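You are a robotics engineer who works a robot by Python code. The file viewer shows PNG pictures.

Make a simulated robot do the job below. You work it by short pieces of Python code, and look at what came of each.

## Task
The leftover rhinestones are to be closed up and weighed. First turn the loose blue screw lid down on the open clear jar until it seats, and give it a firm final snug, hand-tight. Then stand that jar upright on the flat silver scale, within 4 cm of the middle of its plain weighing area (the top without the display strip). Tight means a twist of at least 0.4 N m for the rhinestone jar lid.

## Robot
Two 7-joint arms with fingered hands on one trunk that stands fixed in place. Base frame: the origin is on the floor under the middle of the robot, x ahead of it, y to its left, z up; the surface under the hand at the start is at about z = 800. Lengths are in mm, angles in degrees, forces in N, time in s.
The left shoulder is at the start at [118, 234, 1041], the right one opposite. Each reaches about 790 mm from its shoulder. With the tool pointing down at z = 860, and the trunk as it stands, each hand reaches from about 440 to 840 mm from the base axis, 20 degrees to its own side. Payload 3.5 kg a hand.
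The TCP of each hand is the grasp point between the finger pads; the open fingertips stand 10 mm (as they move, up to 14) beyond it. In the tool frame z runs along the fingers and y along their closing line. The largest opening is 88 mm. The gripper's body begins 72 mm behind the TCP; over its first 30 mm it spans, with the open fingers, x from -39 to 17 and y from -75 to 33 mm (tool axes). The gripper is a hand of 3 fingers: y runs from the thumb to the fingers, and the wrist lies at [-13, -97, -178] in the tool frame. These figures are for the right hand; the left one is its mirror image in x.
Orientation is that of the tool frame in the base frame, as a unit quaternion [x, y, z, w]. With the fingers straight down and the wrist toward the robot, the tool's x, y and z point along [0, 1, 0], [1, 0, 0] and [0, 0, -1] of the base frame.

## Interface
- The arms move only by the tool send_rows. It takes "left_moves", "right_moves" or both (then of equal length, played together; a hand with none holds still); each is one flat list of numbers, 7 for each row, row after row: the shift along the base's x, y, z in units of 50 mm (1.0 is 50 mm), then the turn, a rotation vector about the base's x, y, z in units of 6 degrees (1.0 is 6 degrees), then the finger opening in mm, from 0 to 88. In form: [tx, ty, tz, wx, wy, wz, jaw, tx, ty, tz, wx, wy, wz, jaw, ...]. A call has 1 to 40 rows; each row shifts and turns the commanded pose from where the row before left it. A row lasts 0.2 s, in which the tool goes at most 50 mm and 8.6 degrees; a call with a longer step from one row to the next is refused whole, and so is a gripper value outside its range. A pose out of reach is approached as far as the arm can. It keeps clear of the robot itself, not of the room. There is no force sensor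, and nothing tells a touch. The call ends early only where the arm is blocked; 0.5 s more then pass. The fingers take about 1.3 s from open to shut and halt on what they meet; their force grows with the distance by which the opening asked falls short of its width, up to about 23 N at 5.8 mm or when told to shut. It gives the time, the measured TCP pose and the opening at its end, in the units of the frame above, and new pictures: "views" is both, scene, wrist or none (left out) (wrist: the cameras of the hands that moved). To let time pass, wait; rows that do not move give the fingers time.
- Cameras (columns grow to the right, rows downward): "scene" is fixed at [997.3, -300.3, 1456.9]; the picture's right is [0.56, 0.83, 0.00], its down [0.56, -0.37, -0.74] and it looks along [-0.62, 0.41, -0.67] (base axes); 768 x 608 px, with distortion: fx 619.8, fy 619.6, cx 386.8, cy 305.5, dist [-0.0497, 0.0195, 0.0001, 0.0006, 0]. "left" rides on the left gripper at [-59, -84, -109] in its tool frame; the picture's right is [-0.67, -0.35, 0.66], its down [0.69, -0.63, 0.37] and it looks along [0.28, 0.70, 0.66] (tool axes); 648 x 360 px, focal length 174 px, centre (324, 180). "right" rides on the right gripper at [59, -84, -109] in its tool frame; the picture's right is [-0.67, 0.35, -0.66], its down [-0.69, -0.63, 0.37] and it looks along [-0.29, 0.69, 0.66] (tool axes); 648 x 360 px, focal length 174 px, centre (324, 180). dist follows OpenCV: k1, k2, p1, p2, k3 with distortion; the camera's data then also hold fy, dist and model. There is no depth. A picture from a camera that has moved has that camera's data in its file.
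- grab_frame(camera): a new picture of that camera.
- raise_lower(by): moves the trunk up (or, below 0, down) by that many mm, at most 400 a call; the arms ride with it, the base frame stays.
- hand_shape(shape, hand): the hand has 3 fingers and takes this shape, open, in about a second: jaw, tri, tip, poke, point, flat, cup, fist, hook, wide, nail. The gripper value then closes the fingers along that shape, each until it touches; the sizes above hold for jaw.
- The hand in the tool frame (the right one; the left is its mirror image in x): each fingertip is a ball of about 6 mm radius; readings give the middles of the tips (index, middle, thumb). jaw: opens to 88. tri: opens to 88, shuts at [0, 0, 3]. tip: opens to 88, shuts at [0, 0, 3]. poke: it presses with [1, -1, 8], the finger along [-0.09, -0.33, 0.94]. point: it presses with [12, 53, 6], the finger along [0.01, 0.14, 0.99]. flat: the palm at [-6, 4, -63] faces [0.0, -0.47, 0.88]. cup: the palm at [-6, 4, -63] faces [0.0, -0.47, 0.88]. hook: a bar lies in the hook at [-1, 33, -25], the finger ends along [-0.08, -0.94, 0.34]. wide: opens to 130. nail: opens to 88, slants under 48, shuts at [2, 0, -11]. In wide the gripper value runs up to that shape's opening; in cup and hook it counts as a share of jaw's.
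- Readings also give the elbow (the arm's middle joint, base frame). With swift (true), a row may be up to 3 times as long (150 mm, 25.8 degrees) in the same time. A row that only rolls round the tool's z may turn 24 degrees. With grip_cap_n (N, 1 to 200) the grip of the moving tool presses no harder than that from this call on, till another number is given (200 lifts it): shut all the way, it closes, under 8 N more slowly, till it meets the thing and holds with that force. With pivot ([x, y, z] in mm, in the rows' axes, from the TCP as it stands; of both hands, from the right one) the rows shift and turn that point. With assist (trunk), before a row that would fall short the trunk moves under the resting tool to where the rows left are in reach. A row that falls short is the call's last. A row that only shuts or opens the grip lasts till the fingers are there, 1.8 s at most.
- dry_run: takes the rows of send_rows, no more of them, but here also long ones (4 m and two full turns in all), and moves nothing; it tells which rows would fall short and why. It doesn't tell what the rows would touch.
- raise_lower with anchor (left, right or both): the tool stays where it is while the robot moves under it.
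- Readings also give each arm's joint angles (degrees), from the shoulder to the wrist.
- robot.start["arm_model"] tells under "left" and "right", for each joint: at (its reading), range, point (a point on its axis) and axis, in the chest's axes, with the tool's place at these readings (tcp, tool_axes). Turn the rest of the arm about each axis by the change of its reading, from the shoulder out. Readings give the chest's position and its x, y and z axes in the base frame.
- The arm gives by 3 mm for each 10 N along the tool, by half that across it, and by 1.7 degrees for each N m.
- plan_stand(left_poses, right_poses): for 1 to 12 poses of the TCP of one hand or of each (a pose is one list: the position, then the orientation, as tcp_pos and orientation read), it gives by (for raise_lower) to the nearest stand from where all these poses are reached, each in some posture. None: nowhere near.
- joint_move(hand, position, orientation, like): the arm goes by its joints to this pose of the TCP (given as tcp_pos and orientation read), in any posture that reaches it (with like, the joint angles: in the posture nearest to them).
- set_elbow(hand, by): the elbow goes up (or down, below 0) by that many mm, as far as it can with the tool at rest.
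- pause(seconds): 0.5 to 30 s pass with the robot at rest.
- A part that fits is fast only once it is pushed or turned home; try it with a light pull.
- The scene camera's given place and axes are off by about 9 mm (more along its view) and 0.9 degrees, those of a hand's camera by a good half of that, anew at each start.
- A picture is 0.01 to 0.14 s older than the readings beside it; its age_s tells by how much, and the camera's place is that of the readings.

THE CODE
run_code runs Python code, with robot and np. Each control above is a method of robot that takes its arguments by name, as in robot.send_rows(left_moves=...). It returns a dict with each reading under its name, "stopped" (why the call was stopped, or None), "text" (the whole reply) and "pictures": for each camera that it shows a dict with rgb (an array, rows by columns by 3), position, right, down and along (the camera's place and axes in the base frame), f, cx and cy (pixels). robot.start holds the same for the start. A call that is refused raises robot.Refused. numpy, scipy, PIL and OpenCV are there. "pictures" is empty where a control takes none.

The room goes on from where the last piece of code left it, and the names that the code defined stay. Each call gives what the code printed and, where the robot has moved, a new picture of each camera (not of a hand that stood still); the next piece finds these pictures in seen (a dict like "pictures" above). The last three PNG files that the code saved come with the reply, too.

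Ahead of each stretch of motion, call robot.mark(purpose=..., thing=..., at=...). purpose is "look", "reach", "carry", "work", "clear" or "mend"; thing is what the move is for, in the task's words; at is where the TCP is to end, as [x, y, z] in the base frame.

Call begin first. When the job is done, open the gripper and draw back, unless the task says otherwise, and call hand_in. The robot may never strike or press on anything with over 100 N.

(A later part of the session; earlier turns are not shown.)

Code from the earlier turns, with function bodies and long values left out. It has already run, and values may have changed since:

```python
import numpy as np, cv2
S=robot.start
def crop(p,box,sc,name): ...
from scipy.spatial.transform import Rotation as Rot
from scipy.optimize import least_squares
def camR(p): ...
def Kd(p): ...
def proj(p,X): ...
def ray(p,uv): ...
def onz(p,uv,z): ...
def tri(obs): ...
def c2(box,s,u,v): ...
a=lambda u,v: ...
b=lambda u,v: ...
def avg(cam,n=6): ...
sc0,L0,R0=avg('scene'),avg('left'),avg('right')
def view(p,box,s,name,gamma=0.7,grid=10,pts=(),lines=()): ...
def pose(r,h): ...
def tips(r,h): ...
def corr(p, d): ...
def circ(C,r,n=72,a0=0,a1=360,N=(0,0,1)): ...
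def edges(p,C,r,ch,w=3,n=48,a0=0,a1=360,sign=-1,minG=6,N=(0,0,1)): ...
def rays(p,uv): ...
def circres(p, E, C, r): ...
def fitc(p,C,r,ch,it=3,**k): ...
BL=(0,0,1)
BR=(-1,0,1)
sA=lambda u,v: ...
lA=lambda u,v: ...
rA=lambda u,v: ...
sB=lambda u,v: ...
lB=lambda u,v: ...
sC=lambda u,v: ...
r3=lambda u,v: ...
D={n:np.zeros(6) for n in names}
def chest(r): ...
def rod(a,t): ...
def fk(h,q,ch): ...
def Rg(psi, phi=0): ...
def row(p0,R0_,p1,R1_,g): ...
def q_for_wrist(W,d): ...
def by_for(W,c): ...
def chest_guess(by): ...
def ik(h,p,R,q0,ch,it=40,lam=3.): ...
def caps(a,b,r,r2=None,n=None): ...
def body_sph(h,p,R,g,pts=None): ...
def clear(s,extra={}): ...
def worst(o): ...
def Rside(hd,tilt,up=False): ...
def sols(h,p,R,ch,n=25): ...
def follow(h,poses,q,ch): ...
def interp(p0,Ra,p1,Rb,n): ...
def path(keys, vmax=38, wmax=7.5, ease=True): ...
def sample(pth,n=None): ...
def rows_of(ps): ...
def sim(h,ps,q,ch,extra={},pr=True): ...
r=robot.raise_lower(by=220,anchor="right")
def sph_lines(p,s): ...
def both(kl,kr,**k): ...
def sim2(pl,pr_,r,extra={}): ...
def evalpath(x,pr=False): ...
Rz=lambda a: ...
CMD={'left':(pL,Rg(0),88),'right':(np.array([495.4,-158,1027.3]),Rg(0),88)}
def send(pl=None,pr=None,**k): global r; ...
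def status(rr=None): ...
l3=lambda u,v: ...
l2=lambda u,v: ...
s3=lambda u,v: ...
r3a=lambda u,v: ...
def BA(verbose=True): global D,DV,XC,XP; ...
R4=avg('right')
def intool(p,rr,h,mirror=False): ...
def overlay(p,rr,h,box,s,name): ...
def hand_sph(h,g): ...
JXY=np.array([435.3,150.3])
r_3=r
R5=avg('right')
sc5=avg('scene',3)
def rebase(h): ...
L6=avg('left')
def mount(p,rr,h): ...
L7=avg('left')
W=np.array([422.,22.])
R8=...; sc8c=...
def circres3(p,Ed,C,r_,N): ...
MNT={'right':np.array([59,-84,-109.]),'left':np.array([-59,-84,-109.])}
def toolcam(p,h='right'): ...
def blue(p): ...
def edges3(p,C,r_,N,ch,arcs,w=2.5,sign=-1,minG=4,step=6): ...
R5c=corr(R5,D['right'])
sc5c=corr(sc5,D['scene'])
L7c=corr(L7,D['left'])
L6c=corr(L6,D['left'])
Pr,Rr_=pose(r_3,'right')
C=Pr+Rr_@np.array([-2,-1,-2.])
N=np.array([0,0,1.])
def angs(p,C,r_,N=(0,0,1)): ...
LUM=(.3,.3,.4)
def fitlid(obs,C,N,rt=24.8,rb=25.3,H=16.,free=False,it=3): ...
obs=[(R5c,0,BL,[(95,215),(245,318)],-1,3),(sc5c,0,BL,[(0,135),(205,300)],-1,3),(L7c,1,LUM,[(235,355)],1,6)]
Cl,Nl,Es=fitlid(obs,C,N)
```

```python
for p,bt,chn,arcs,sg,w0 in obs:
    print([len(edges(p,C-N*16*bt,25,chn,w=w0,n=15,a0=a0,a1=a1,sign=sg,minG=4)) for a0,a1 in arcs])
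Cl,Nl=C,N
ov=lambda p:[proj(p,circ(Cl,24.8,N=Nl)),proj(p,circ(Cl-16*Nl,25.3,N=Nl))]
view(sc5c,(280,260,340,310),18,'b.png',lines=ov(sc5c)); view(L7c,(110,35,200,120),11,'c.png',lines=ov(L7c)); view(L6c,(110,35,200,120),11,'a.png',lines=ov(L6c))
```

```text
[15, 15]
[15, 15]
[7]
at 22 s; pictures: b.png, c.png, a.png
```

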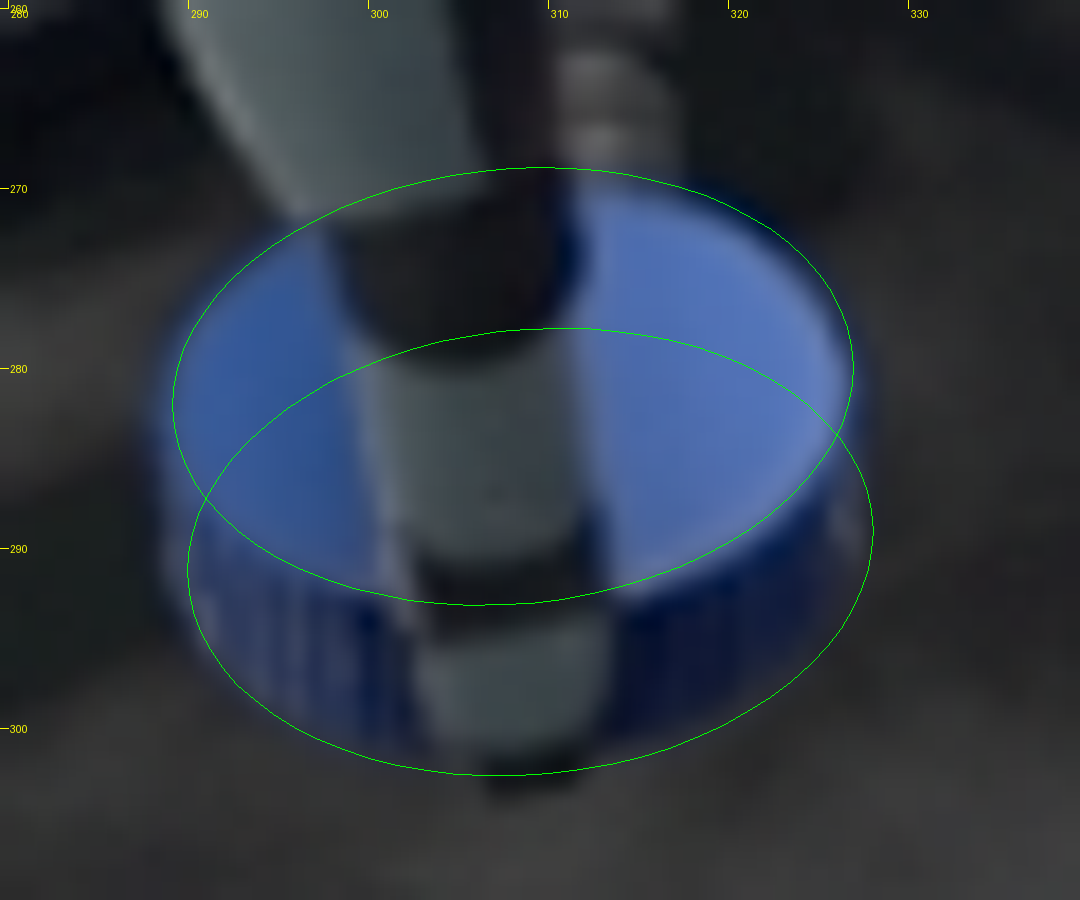

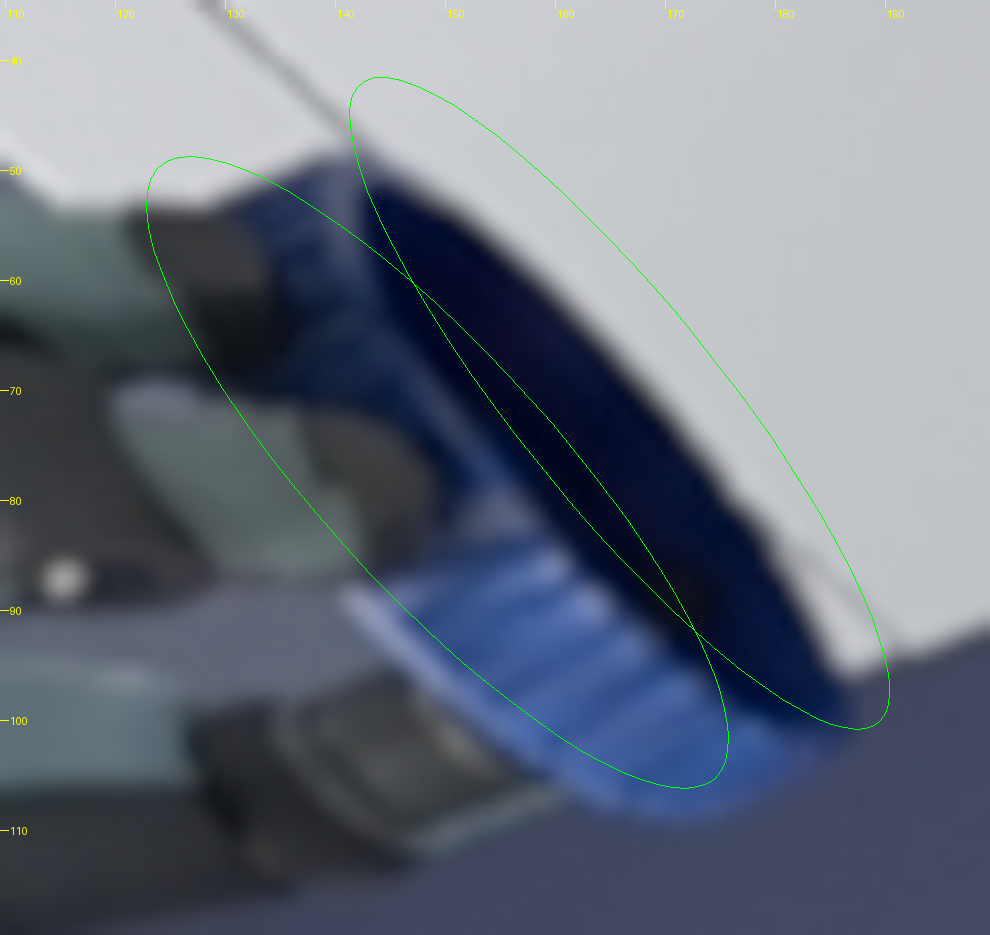

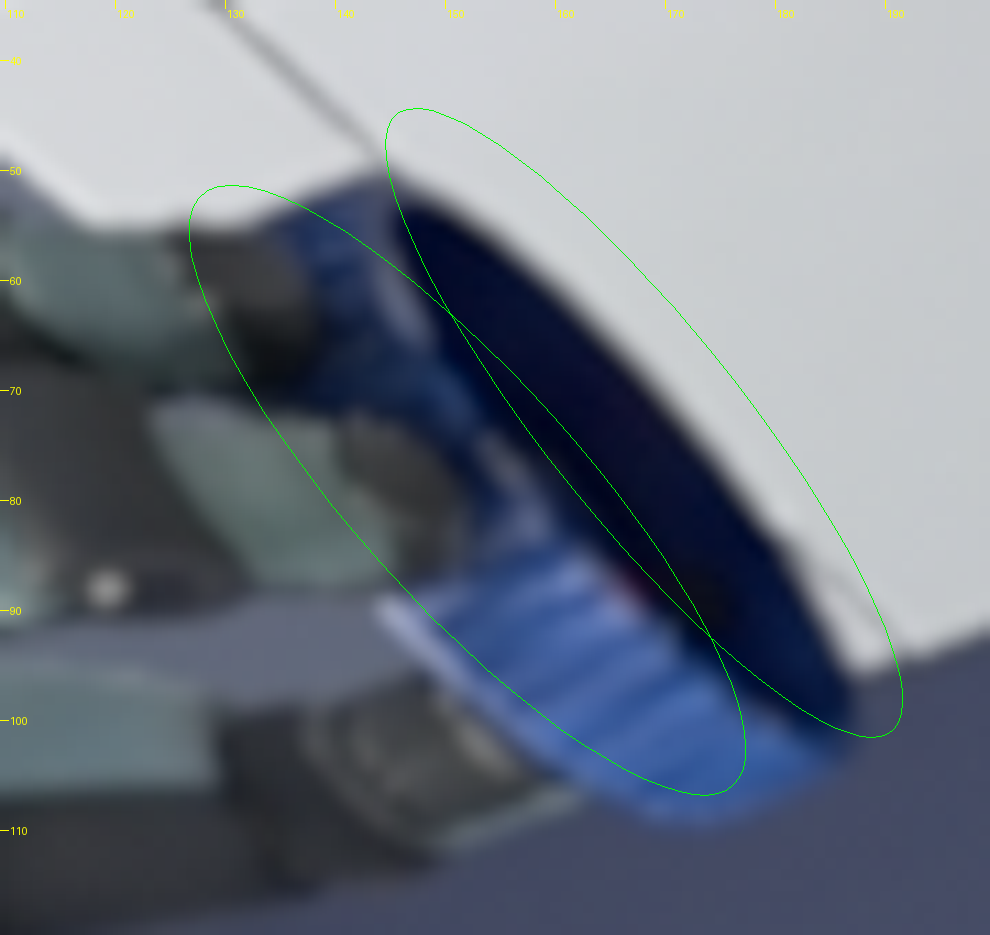

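```python
lc=lambda u,v:c2((110,35),11,u,v)
man=[(L7c,1,np.array([lc(*u) for u in [(357,230),(385,310),(440,395),(520,495),(565,545),(650,625),(760,715)]])),
     (L7c,0,np.array([lc(*u) for u in [(345,600),(420,680),(510,752),(610,810),(700,822)]])),
     (L7c,1,np.array([lc(*u) for u in [(460,195),(570,275),(680,385),(770,495),(840,615)]]))]
def fitlid(obs,man,C,N,rt=24.8,rb=25.3,H=16.,it=3,sc_=1.):
    C=np.array(C,float); N=np.array(N,float)
    for k in range(it):
        Es=[(p,bt,edges3(p,C-N*H*bt,rb if bt else rt,N,chn,arcs,w=w0 if k==0 else 2,sign=sg),.3) for p,bt,chn,arcs,sg,w0 in obs]+[(p,bt,e,1.) for p,bt,e in man]
        ids={}; [ids.setdefault(id(e[0]),len(ids)) for e in Es]
        def f(x):
            n=np.array([x[3],x[4],1]); n/=np.linalg.norm(n); o=[x[5:]/sc_]
            for p,bt,e,s_ in Es:
                i=ids[id(p)]; q=dict(p); q['position']=p['position']+x[5+3*i:8+3*i]
                o+=[circres3(q,e,x[:3]-n*H*bt,rb if bt else rt,n)/s_/np.sqrt(max(1,len(e)/6))]
            return np.concatenate(o)
        s=least_squares(f,np.r_[C,N[:2]/N[2],np.zeros(3*len(ids))],loss='soft_l1',x_scale=[1,1,1,.02,.02]+[1]*3*len(ids))
        C=s.x[:3]; N=np.array([s.x[3],s.x[4],1]); N/=np.linalg.norm(N)
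    sd=np.sqrt(np.diag(np.linalg.pinv(s.jac.T@s.jac)))
    print('C',C.round(2),'tilt deg',np.degrees(N[:2]).round(2),'sd',sd[:3].round(2),np.degrees(sd[3:5]).round(2),'cam',s.x[5:].round(1),'cost',round(s.cost,2),[len(e[2]) for e in Es]); return C,N,[e[2] for e in Es]
obs=[(R5c,0,BL,[(95,215),(245,318)],-1,3),(sc5c,0,BL,[(0,135),(215,300)],-1,3)]
for o,m in ((obs[:1],[]),(obs[1:],[]),([],man),(obs,[]),(obs,man)):
    Cl,Nl,Es=fitlid(o,m,C,N)
print('tool',Rr_.T@(Cl-Pr),np.degrees(Rr_.T@Nl)[:2])
view(R5c,(275,178,355,255),12,'a.png',gamma=.6,lines=ov(R5c),pts=Es[0]); view(sc5c,(280,260,340,310),18,'b.png',lines=ov(sc5c),pts=Es[1]); view(L7c,(110,35,200,120),11,'c.png',lines=ov(L7c),pts=np.vstack(Es[2:]))
```

```text
C [420.57 -35.87 932.44] tilt deg [0.51 1.46] sd [2.24 2.65 3.72] [1.64 1.71] cam [-0.  0.  0.] cost 1.01 [32]
C [421.79 -37.08 932.93] tilt deg [0.08 1.59] sd [6.5  3.1  5.97] [1.56 1.11] cam [-0. -0. -0.] cost 1.58 [36]
C [424.59 -35.25 937.07] tilt deg [0.86 2.41] sd [4.92 5.47 2.82] [1.33 1.38] cam [-0.  0.  0.] cost 1.47 [7, 5, 5]
C [420.81 -36.38 932.46] tilt deg [0.35 1.62] sd [1.51 1.2  1.77] [0.91 0.82] cam [ 0.1 -0.3 -0.3 -0.1  0.3  0.3] cost 2.64 [32, 36]
C [422.33 -36.58 934.33] tilt deg [0.03 2.12] sd [1.36 1.09 1.38] [0.67 0.6 ] cam [ 0.9  0.3  0.4 -0.2  0.8  0.6 -0.6 -2.2 -2.1] cost 9.24 [32, 36, 7, 5, 5]
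tool [-1.925 -2.662 -3.431] [-1.933  0.868]
at 22 s; pictures: a.png, b.png, c.png
```

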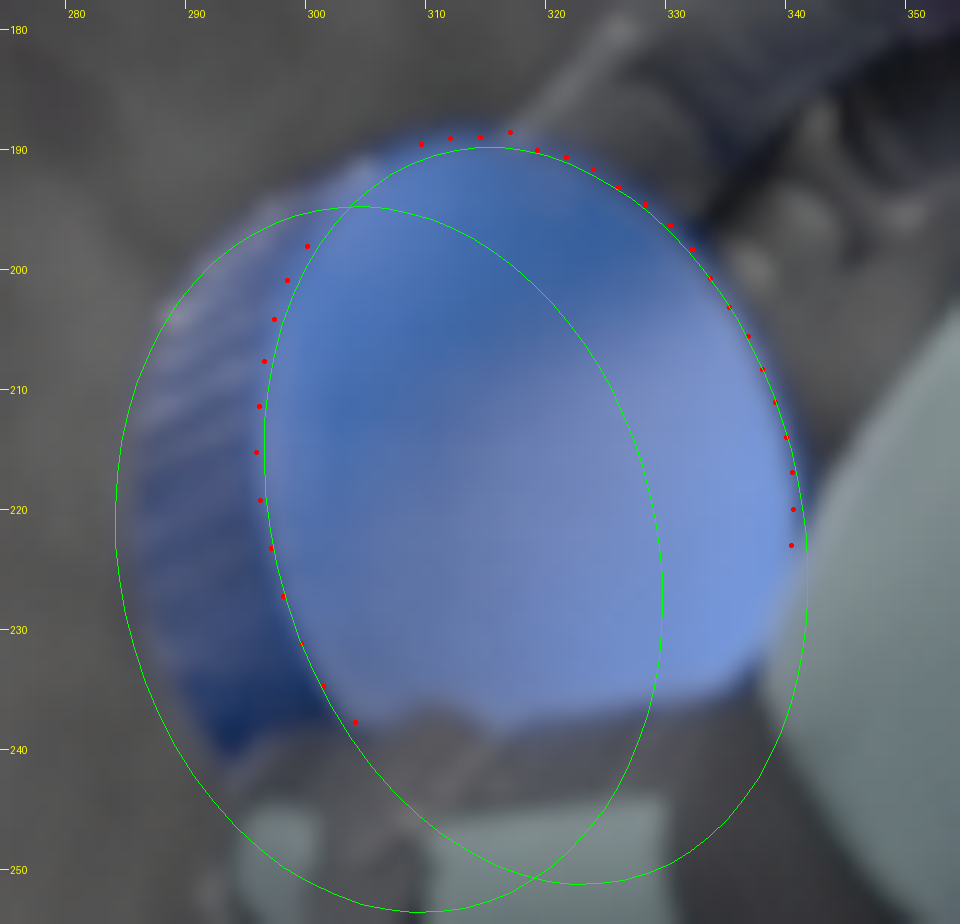

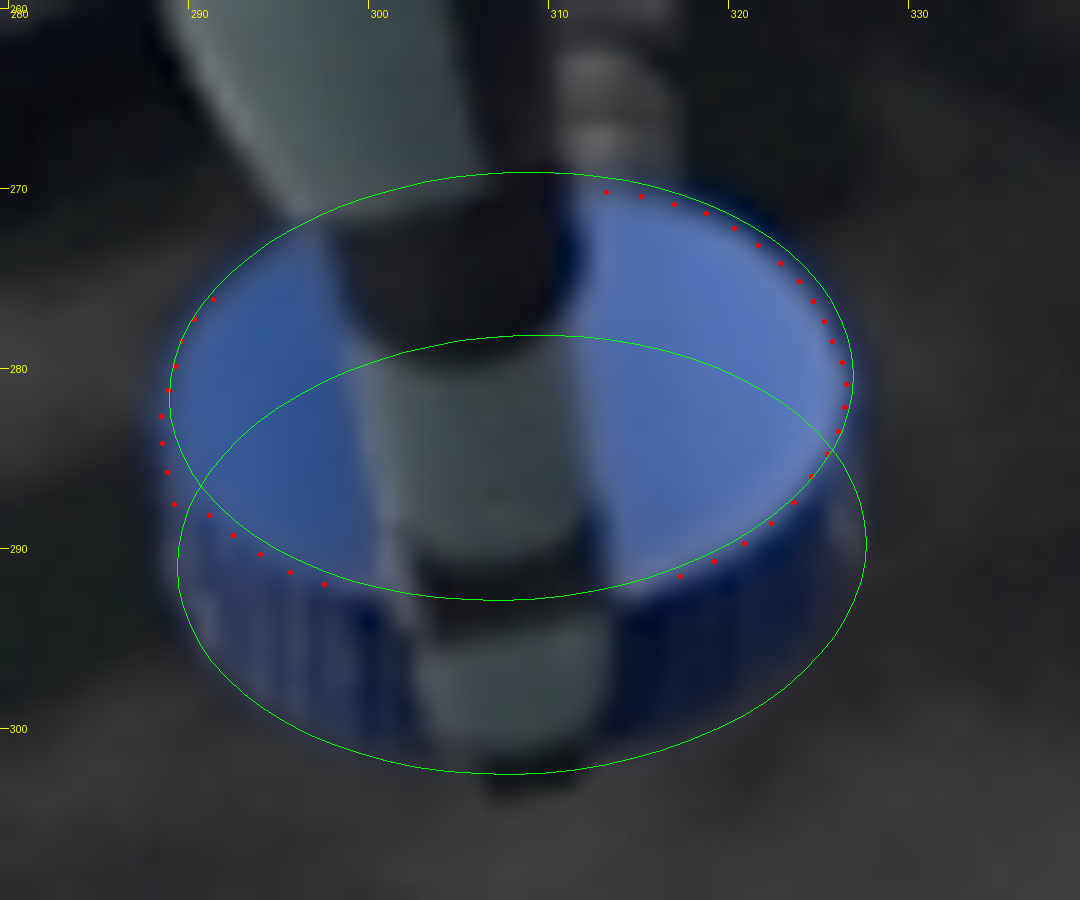

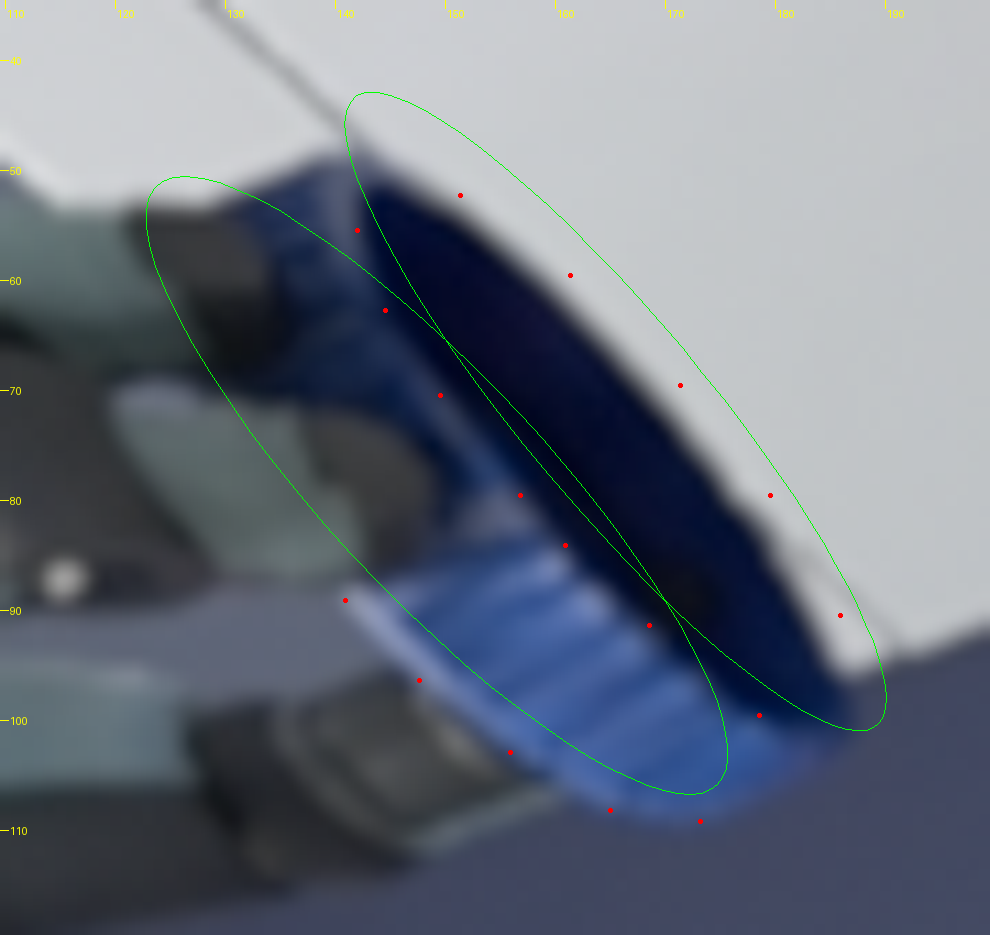

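```python
def fitring(p,C0_,arcs=[(0,360)],chn=BR,rt=25.0):
    return fitlid([(p,0,chn,arcs,-1,2.5)],[],C0_,[0,0,1],rt=rt)
sc0c=corr(sc0,D['scene'])
for chn in (BR,BL):
    fitc(sc0c,[*JXY,883.7],25,chn,w=2); fitc(sc8c,[*W,883.7],25,chn,w=2)
e=fitc(sc8c,[*W,883.7],25,BR,w=2,a0=-100,a1=170)
fitring(sc0c,[*JXY,883.7]); fitring(sc8c,[*W,883.7]);
view(sc8c,(315,265,380,355),12,'a.png',pts=e,lines=[proj(sc8c,circ([422,21.5,z],r_)) for z,r_ in((800,25.5),(804,28.5),(865,28.5),(899,22))],gamma=.55)
```

```text
[435.478 149.673 883.7  ] 25.76 41 rms 0.34
[421.622  19.958 883.7  ] 25.61 46 rms 0.16
[435.222 149.88  883.7  ] 25.07 47 rms 0.27
[421.39   20.003 883.7  ] 24.92 48 rms 0.28
[421.33   19.675 883.7  ] 25.84 46 rms 0.28
C [447.78 139.61 896.06] tilt deg [ 0.74 -2.45] sd [7.19 5.81 7.4 ] [1.25 1.64] cam [-0. -0.  0.] cost 1.99 [50]
C [430.99  14.74 893.08] tilt deg [ 0.7  -0.84] sd [7.2  4.09 7.21] [1.22 1.3 ] cam [ 0.  0. -0.] cost 0.42 [57]
at 22 s; pictures: a.png
```

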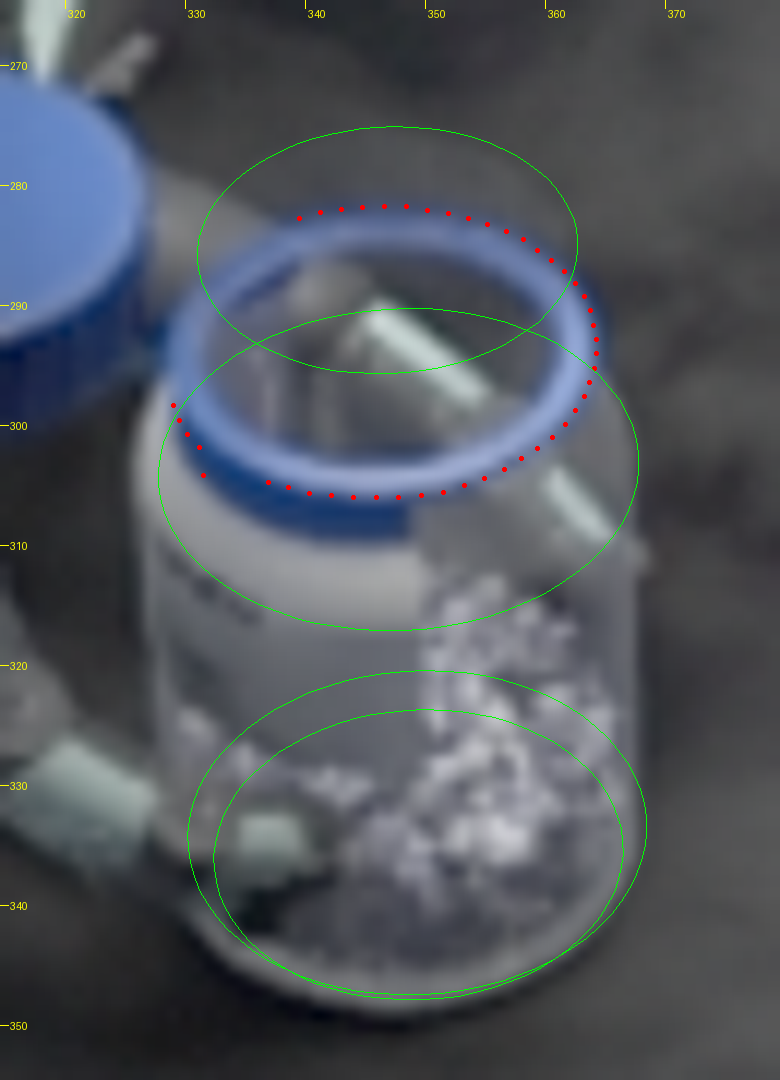

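```python
W=np.array([421.5,20.1]); LT=np.array([-1.4,-1.3,-1.4])
Rlev=Rot.from_rotvec(np.radians([1.7,-.2,0])).as_matrix()@Rg(155)
rebase('right')
tgt=np.array([*W,921.5])-Rlev@LT; print(tgt)
ps=sample(path([CMD['right'],(tgt+[0,-12,5],Rlev,0),(tgt,Rlev,0)],vmax=18))
robot.mark(purpose="carry",thing="blue screw lid",at=tgt.round(1).tolist())
send(pr=ps); print(r['right_fingertips'])
def grab3():
    return corr(avg('scene',3),D['scene']),corr(avg('left',5),D['left']),corr(avg('right',5),D['right'])
sC9,L9,R9=grab3(); r_6=r
Pr,Rr_=pose(r,'right'); C=Pr+Rr_@LT
Cl,Nl,Es=fitlid([(R9,0,BL,[(95,215),(245,318)],-1,3),(sC9,0,BL,[(0,135),(215,300)],-1,3)],[],C,[0,0,1]); print('by arm',C)
ov=lambda p:[proj(p,circ(Cl,24.8,N=Nl)),proj(p,circ(Cl-15.3*Nl,25.3,N=Nl)),proj(p,circ([*W,883.7],25))]
view(R9,(260,178,355,275),10,'a.png',gamma=.6,lines=ov(R9)); view(sC9,(315,245,380,325),13,'b.png',lines=ov(sC9),gamma=.6); view(L9,(200,210,310,320),9,'c.png',lines=ov(L9))
```

```text
[419.735  19.423 920.073]
left [425.4  15.2 826.1] err [2.9 0.5 0.1] [-0.22 -0.09 -0.08] gap 50.1 q [34.6, 23.6, -83.7, 92.1, -19.7, -68.0, 44.0] el [197.8, 318.0, 1029.9]
right [418.2  21.5 921.2] err [-1.5  2.1  1.1] [ 0.08 -0.03  0.25] gap 35.2 q [73.9, 14.3, -79.7, 53.1, 147.0, -99.5, -79.4] el [323.7, -220.2, 1185.9]
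[[5.4, 24.1, 2.8], [-9.0, 24.9, 2.7], [0.6, -30.2, 3.0]]
scene diff 0.7980771427266082
left diff 2.8922453703703703
right diff 3.625967363968907
C [422.2   20.96 922.24] tilt deg [ 0.1  -0.92] sd [1.51 1.28 1.77] [0.96 0.84] cam [-0.1 -0.1 -0.1  0.1  0.1  0.1] cost 1.27 [32, 35]
by arm [419.961  22.183 922.629]
at 23 s; pictures: scene, right, a.png, b.png, c.png
```

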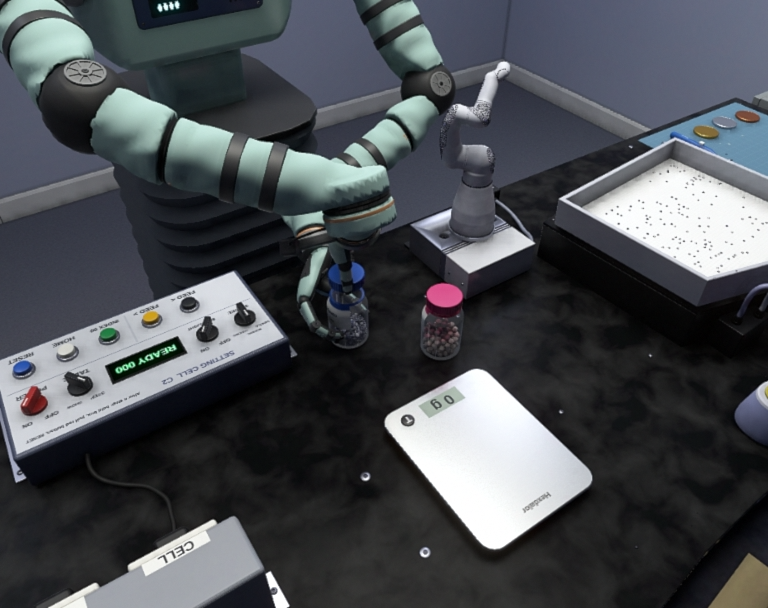

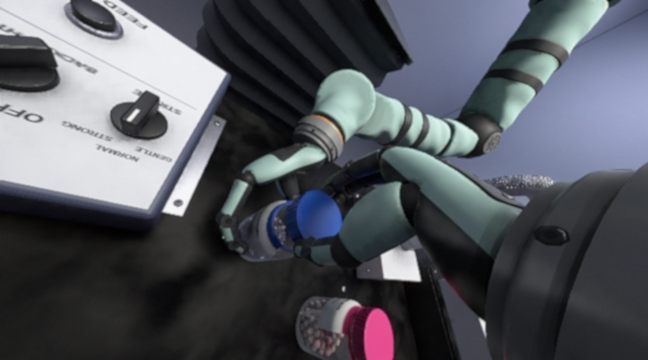

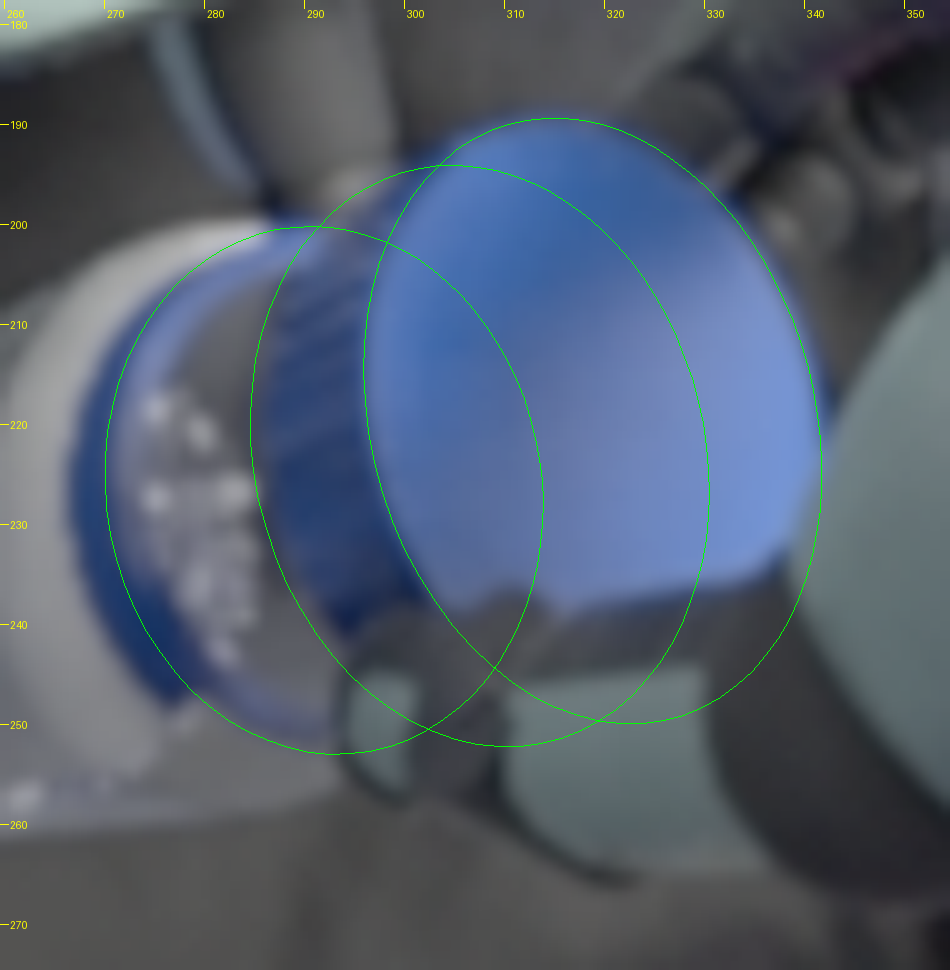

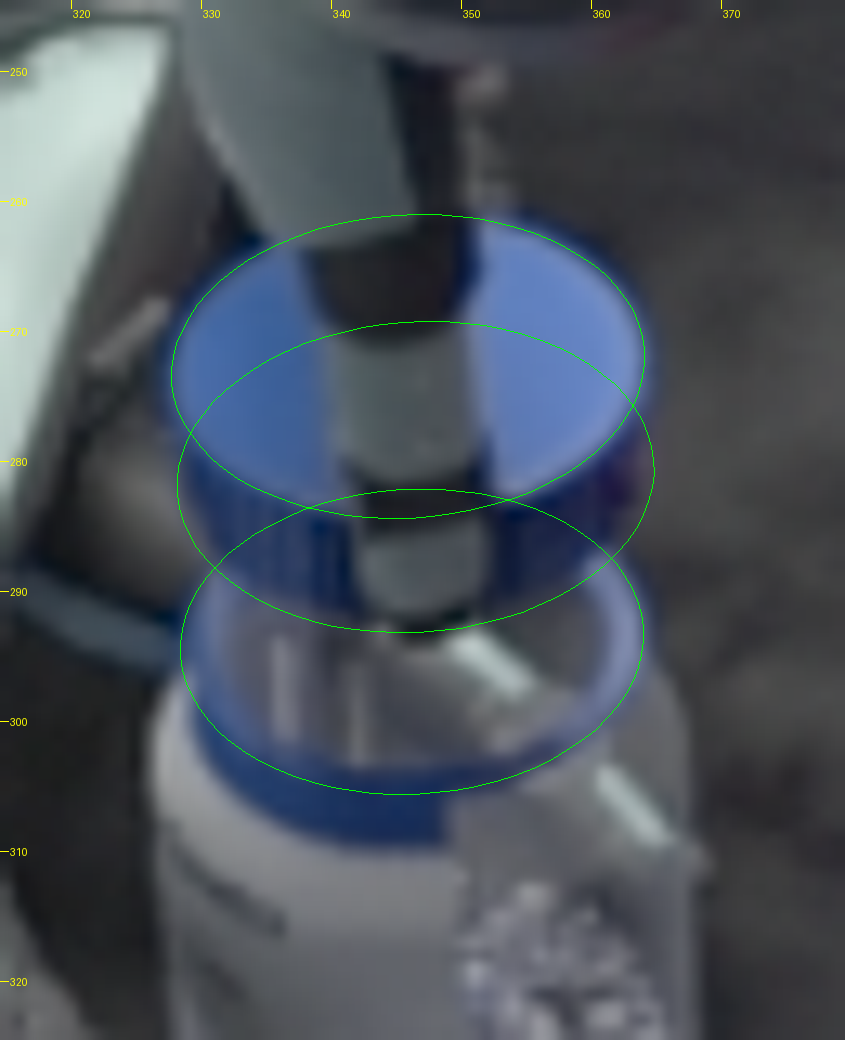

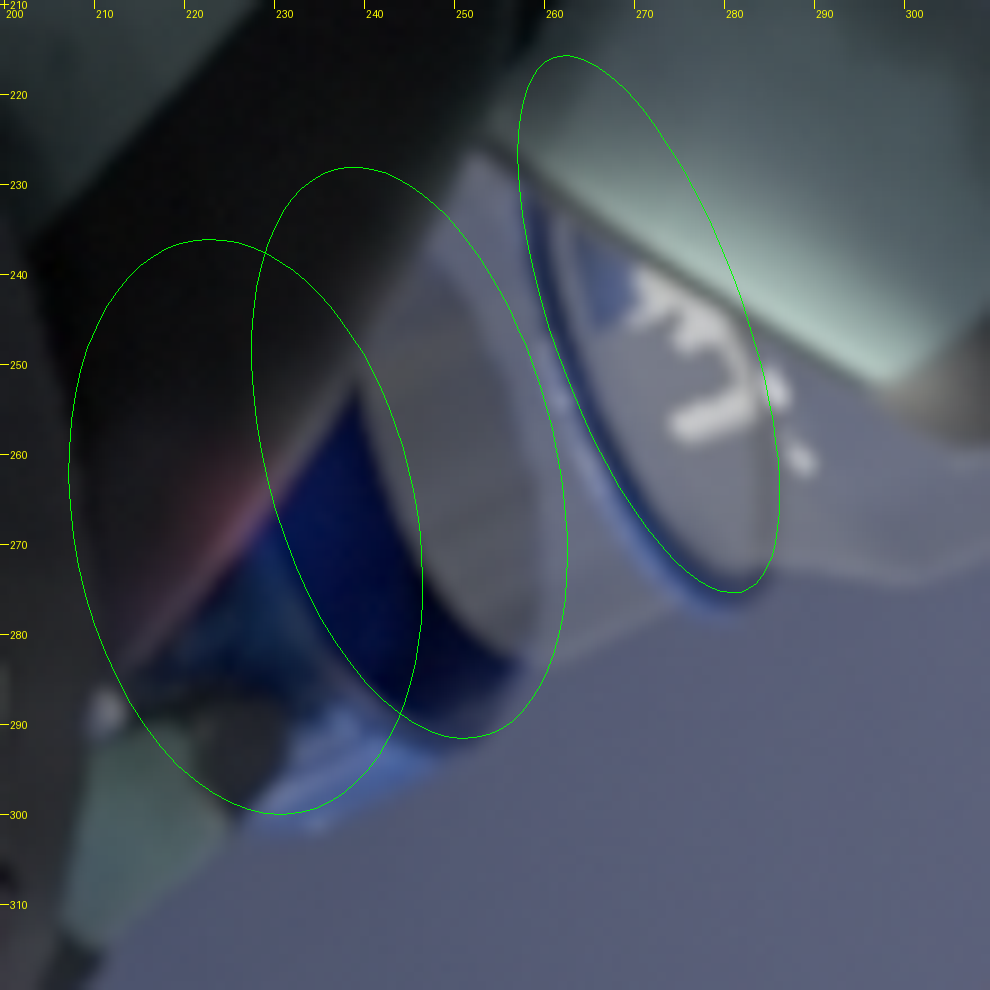

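```python
p0=CMD['right'][0]; off=np.array([-1.0,-.9,0])
ps=[CMD['right'],(p0+off+[0,0,-3],Rlev,0),(p0+off+[0,0,-7],Rlev,0),(p0+off+[0,0,-10],Rlev,0),(p0+off+[0,0,-12],Rlev,0)]
robot.mark(purpose="carry",thing="blue screw lid onto the jar",at=(p0+off+[0,0,-12]).round(1).tolist())
send(pr=ps); print(r['right_fingertips'])
def look(arcsS=[(0,135),(215,300)],LT_=None,fit=True):
    global sN,lN,rN,Cl,Nl
    sN,lN,rN=grab3(); Pr,Rr_=pose(r,'right'); C=Pr+Rr_@(LT if LT_ is None else LT_); print('by arm',C)
    if fit: Cl,Nl,Es=fitlid([(rN,0,BL,[(95,215),(245,318)],-1,3),(sN,0,BL,arcsS,-1,3)],[],C,[0,0,1])
    ov=lambda p:[proj(p,circ(Cl,24.8,N=Nl)),proj(p,circ([*W,883.7],25))]
    view(rN,(260,178,355,275),10,'a.png',gamma=.6,lines=ov(rN)); view(sN,(315,255,380,335),13,'b.png',lines=ov(sN),gamma=.6); view(lN,(200,210,310,320),9,'c.png')
look()
```

```text
left [425.4  15.2 826.1] err [2.9 0.5 0.1] [-0.22 -0.09 -0.08] gap 50.1 q [34.6, 23.6, -83.7, 92.1, -19.7, -68.0, 44.0] el [197.8, 318.0, 1029.9]
right [417.9  20.3 908.8] err [-0.8  1.8  0.7] [ 0.08 -0.03  0.25] gap 34.9 q [72.7, 13.3, -79.7, 51.6, 145.8, -99.0, -80.6] el [321.8, -212.2, 1178.4]
[[5.4, 24.1, 2.8], [-9.0, 24.9, 2.7], [-0.6, -29.7, 2.4]]
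scene diff 0.7979165238943714
left diff 0.8128715134887975
right diff 2.4396547782350253
by arm [419.661  20.983 910.229]
C [420.15  21.78 909.98] tilt deg [ 0.36 -0.92] sd [1.51 1.29 1.79] [0.98 0.86] cam [-0.   0.2 -0.1  0.  -0.2  0.1] cost 1.65 [32, 35]
at 24 s; pictures: scene, right, a.png, b.png, c.png
```

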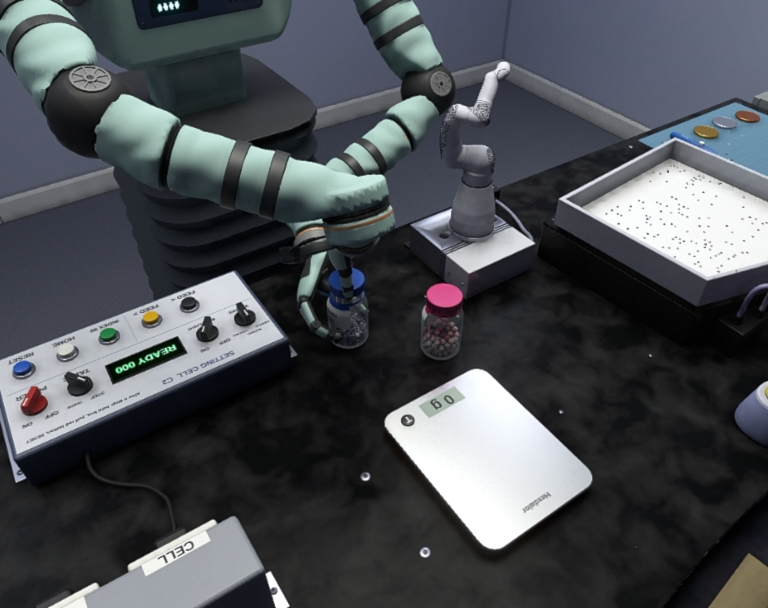

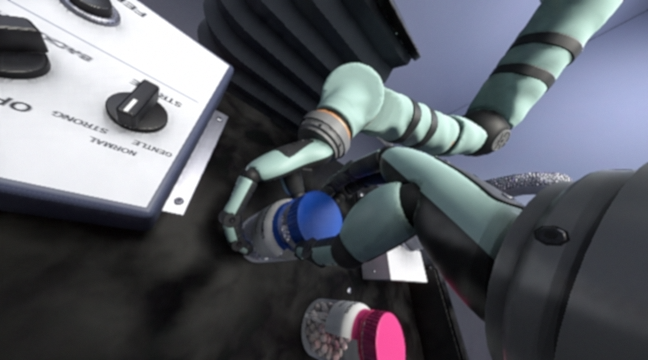

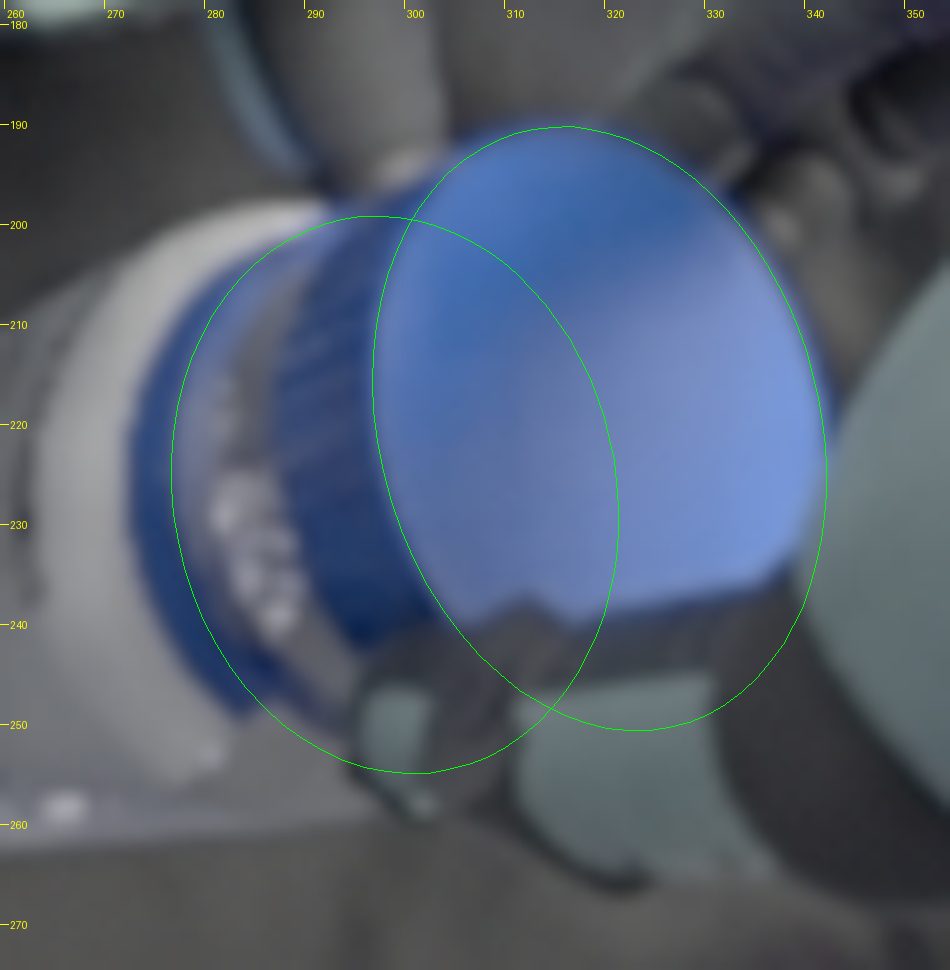

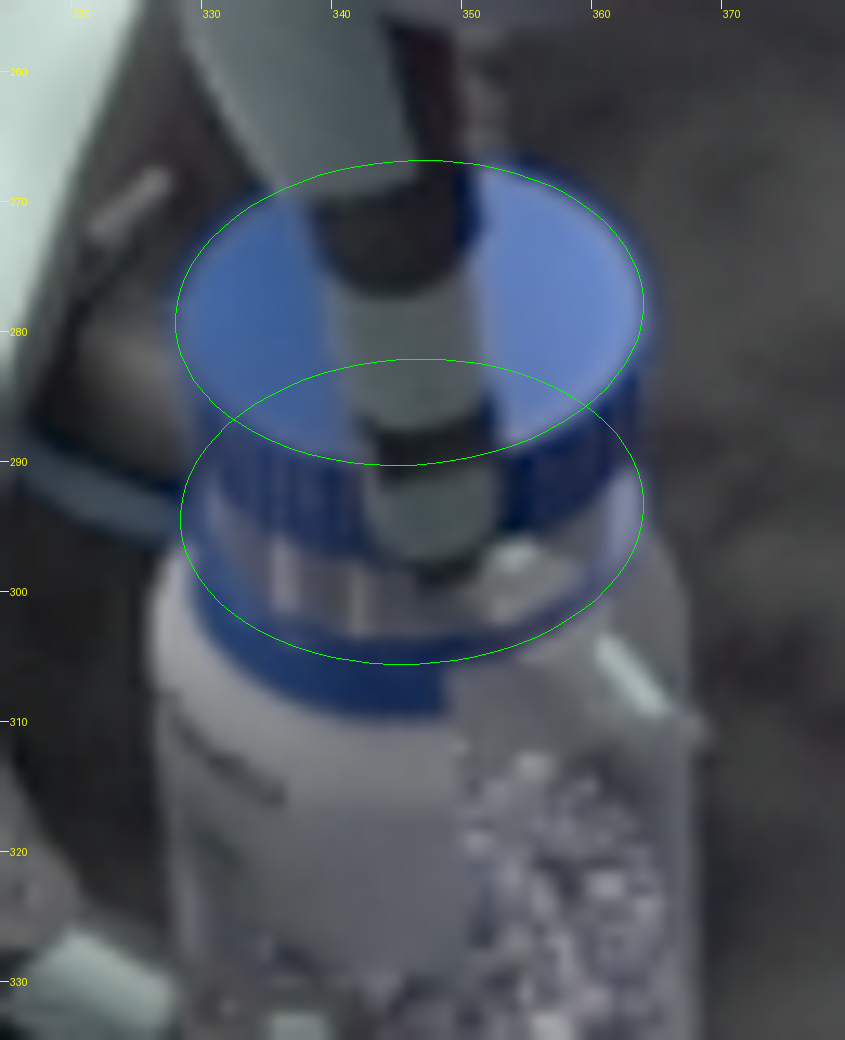

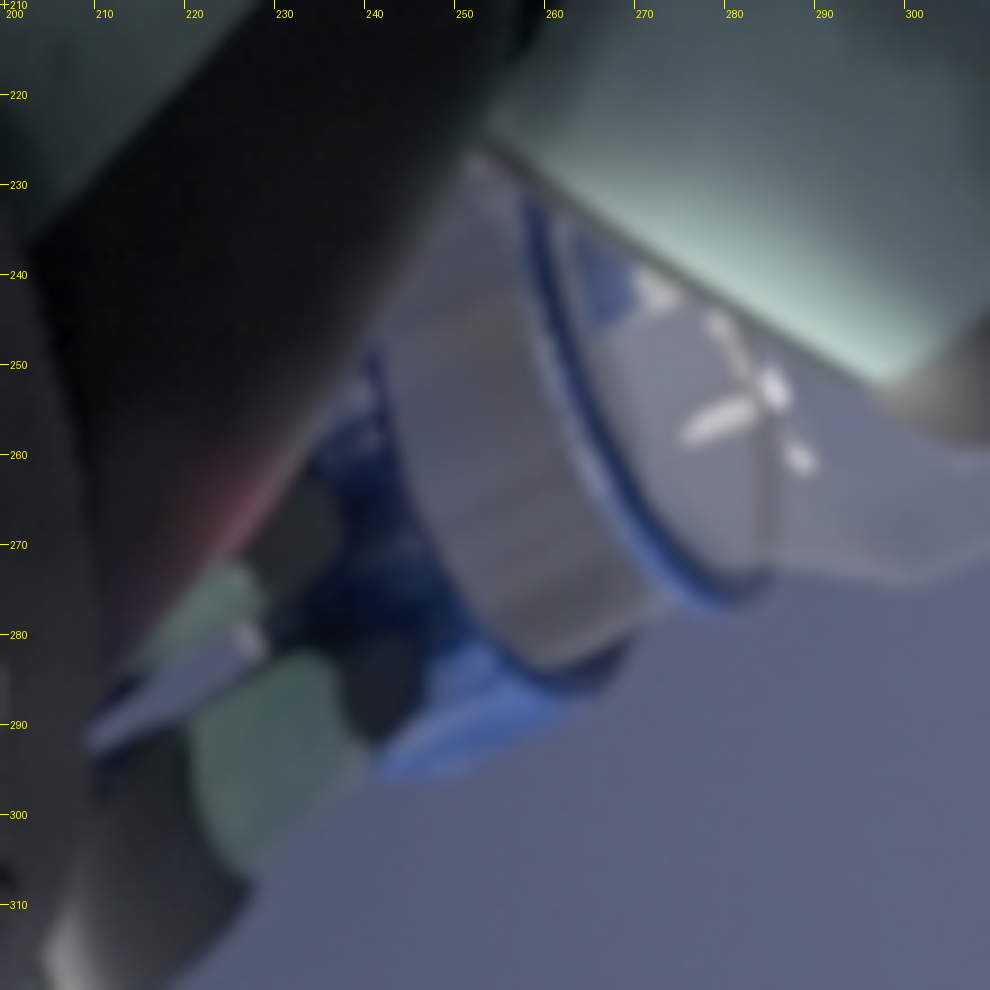

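```python
s10,l10,r10=sN,lN,rN
k9=lambda u,v:c2((200,210),9,u,v)
# ring in the left view -> local correction of that camera
ring=np.array([k9(*u) for u in [(520,210),(533,300),(556,390),(590,475),(635,548),(680,595),(730,611),(775,590)]])
neck=np.array([k9(*u) for u in [(360,400),(372,470),(400,545),(440,610),(480,642),(515,655)]])
lidb=np.array([k9(*u) for u in [(365,360),(380,450),(410,540),(455,620),(500,668),(560,697),(610,680),(636,640)]])
lidb9=np.array([k9(*u) for u in [(262,540),(290,610),(330,675),(380,725),(440,750),(500,725),(530,680)]])
f=least_squares(lambda x:np.r_[circres3(l10,ring,np.array([*W,883.7])+x,25.2,[0,0,1])/.5,x/2],np.zeros(3)); dl=f.x; print('ring offset in left view',dl,f.fun.round(1))
f=least_squares(lambda x:circres3(l10,neck,np.array([*W,x[0]])+dl,x[1],[0,0,1]),[897,22]); print('neck top z, r',f.x,f.fun.round(1))
for nm,e in (('now',lidb),('hover',lidb9)):
    f=least_squares(lambda x:np.r_[circres3(l10,e,np.array([W[0]+x[0],W[1]+x[1],x[2]])+dl,25.3,[0,0,1])/.6,x[:2]/2],[0,0,895]); print(nm,'lid bottom',f.x,f.fun.round(1))
for nm,p,z in (('hover',sC9,922.2),('now',s10,910.2)):
    e=edges3(p,[*W,z],24.8,[0,0,1],BL,[(0,135),(215,300)])
    f=least_squares(lambda x:circres3(p,e,np.array([x[0],x[1],z]),x[2],[0,0,1]),[*W,24.8],loss='soft_l1',f_scale=.3); print(nm,f.x)
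for p in (R9,r10):
    q=dict(p); t_=toolcam(R0); 
    for k in ('position','right','down','along'): q[k]=t_[k]
    e=edges3(q,LT,24.8,[0,0,1],BL,[(0,360)]); 
    e=e[(e[:,1]<234)&~((e[:,1]<197)&(e[:,0]<308))&~((e[:,0]>335)&(e[:,1]>218))]
    f=least_squares(lambda x:circres3(q,e,np.array([x[0],x[1],-1.4]),24.8,[0,0,1]),[0,0],loss='soft_l1',f_scale=.3); print('in hand',f.x)
```

```text
ring offset in left view [-0.002  1.56   0.628] [-0.9 -0.4  0.6  1.1  0.8  0.2 -1.7  1.5 -0.   0.8  0.3]
neck top z, r [900.747  21.068] [-0.8 -0.1  0.3  0.6  0.1 -0.2]
now lid bottom [  0.837   0.239 897.972] [-1.2 -0.2  0.5  0.7  0.3 -0.3 -0.4 -0.   0.4  0.1]
hover lid bottom [  0.417  -0.343 908.088] [-0.5 -0.1  0.1  0.2  0.3 -0.3 -0.3  0.2 -0.2]
hover [422.093  20.836  24.77 ]
now [420.45   21.776  24.713]
in hand [-2.191 -0.318]
in hand [-2.889 -0.498]
at 24 s; pictures: none, as the robot has not moved
```

```python
PIV=np.array([-1.,-1.5,0])
def turn(total,step=8.,dz=0.,dz0=0.,g=0,piv=None,dxy=(0,0)):
    p0,R0_,_=CMD['right']; piv=PIV if piv is None else piv; c=p0+R0_@piv
    n=int(np.ceil(abs(total)/step))+1; w=np.ones(n); w[0]=w[-1]=.5; u=np.cumsum(w)/w.sum()
    ps=[CMD['right']]
    for t in u:
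        R=Rz(total*t)@R0_; ps.append((c+[dxy[0]*t,dxy[1]*t,dz*t+dz0]-R@piv,R,g))
    return ps
ps=turn(-64,dz=-1.0,dz0=-1.2)
print(robot.dry_run(right_moves=rows_of(turn(-210,dz=-3,dz0=-1.2)))['text'])
robot.mark(purpose="work",thing="blue screw lid",at=ps[-1][0].round(1).tolist())
send(pr=ps); print(r['right_fingertips'],r['left_fingertips'])
def look2():
    global sN,lN,rN
    sN,lN,rN=grab3()
    ov=lambda p:[proj(p,circ([*W,883.7],25))]
    view(rN,(250,170,365,285),8,'a.png',gamma=.6,lines=ov(rN)); view(sN,(310,255,385,355),10,'b.png',lines=ov(sN),gamma=.6); view(lN,(200,210,310,320),9,'c.png',gamma=.6)
look2()
```

```text
every row is in reach
right fingertips at the last pose, as now bent (base frame): [[440.0, 4.0, 902.0], [429.0, -5.0, 902.0], [404.0, 44.0, 901.0]]
left [425.4  14.8 826.6] err [2.9 0.1 0.6] [-0.36 -0.21 -0.05] gap 50.1 q [34.6, 23.5, -83.7, 91.8, -20.0, -67.8, 44.2] el [194.9, 316.4, 1033.7]
right [418.5  22.  906.8] err [-1.   1.7  0.9] [0.02 0.13 0.15] gap 34.7 q [71.1, 33.2, -88.9, 87.9, 104.6, -38.9, -22.4] el [316.3, -318.8, 1199.9]
[[5.4, 24.1, 2.8], [-9.4, 22.9, 3.7], [0.9, -30.3, 2.7]] [[-5.7, 24.7, 3.0], [8.7, 24.0, 3.8], [0.1, -38.5, 3.1]]
scene diff 0.7968771415844298
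left diff 2.044387288523091
right diff 10.228439357567444
at 26 s; pictures: scene, right, a.png, b.png, c.png
```

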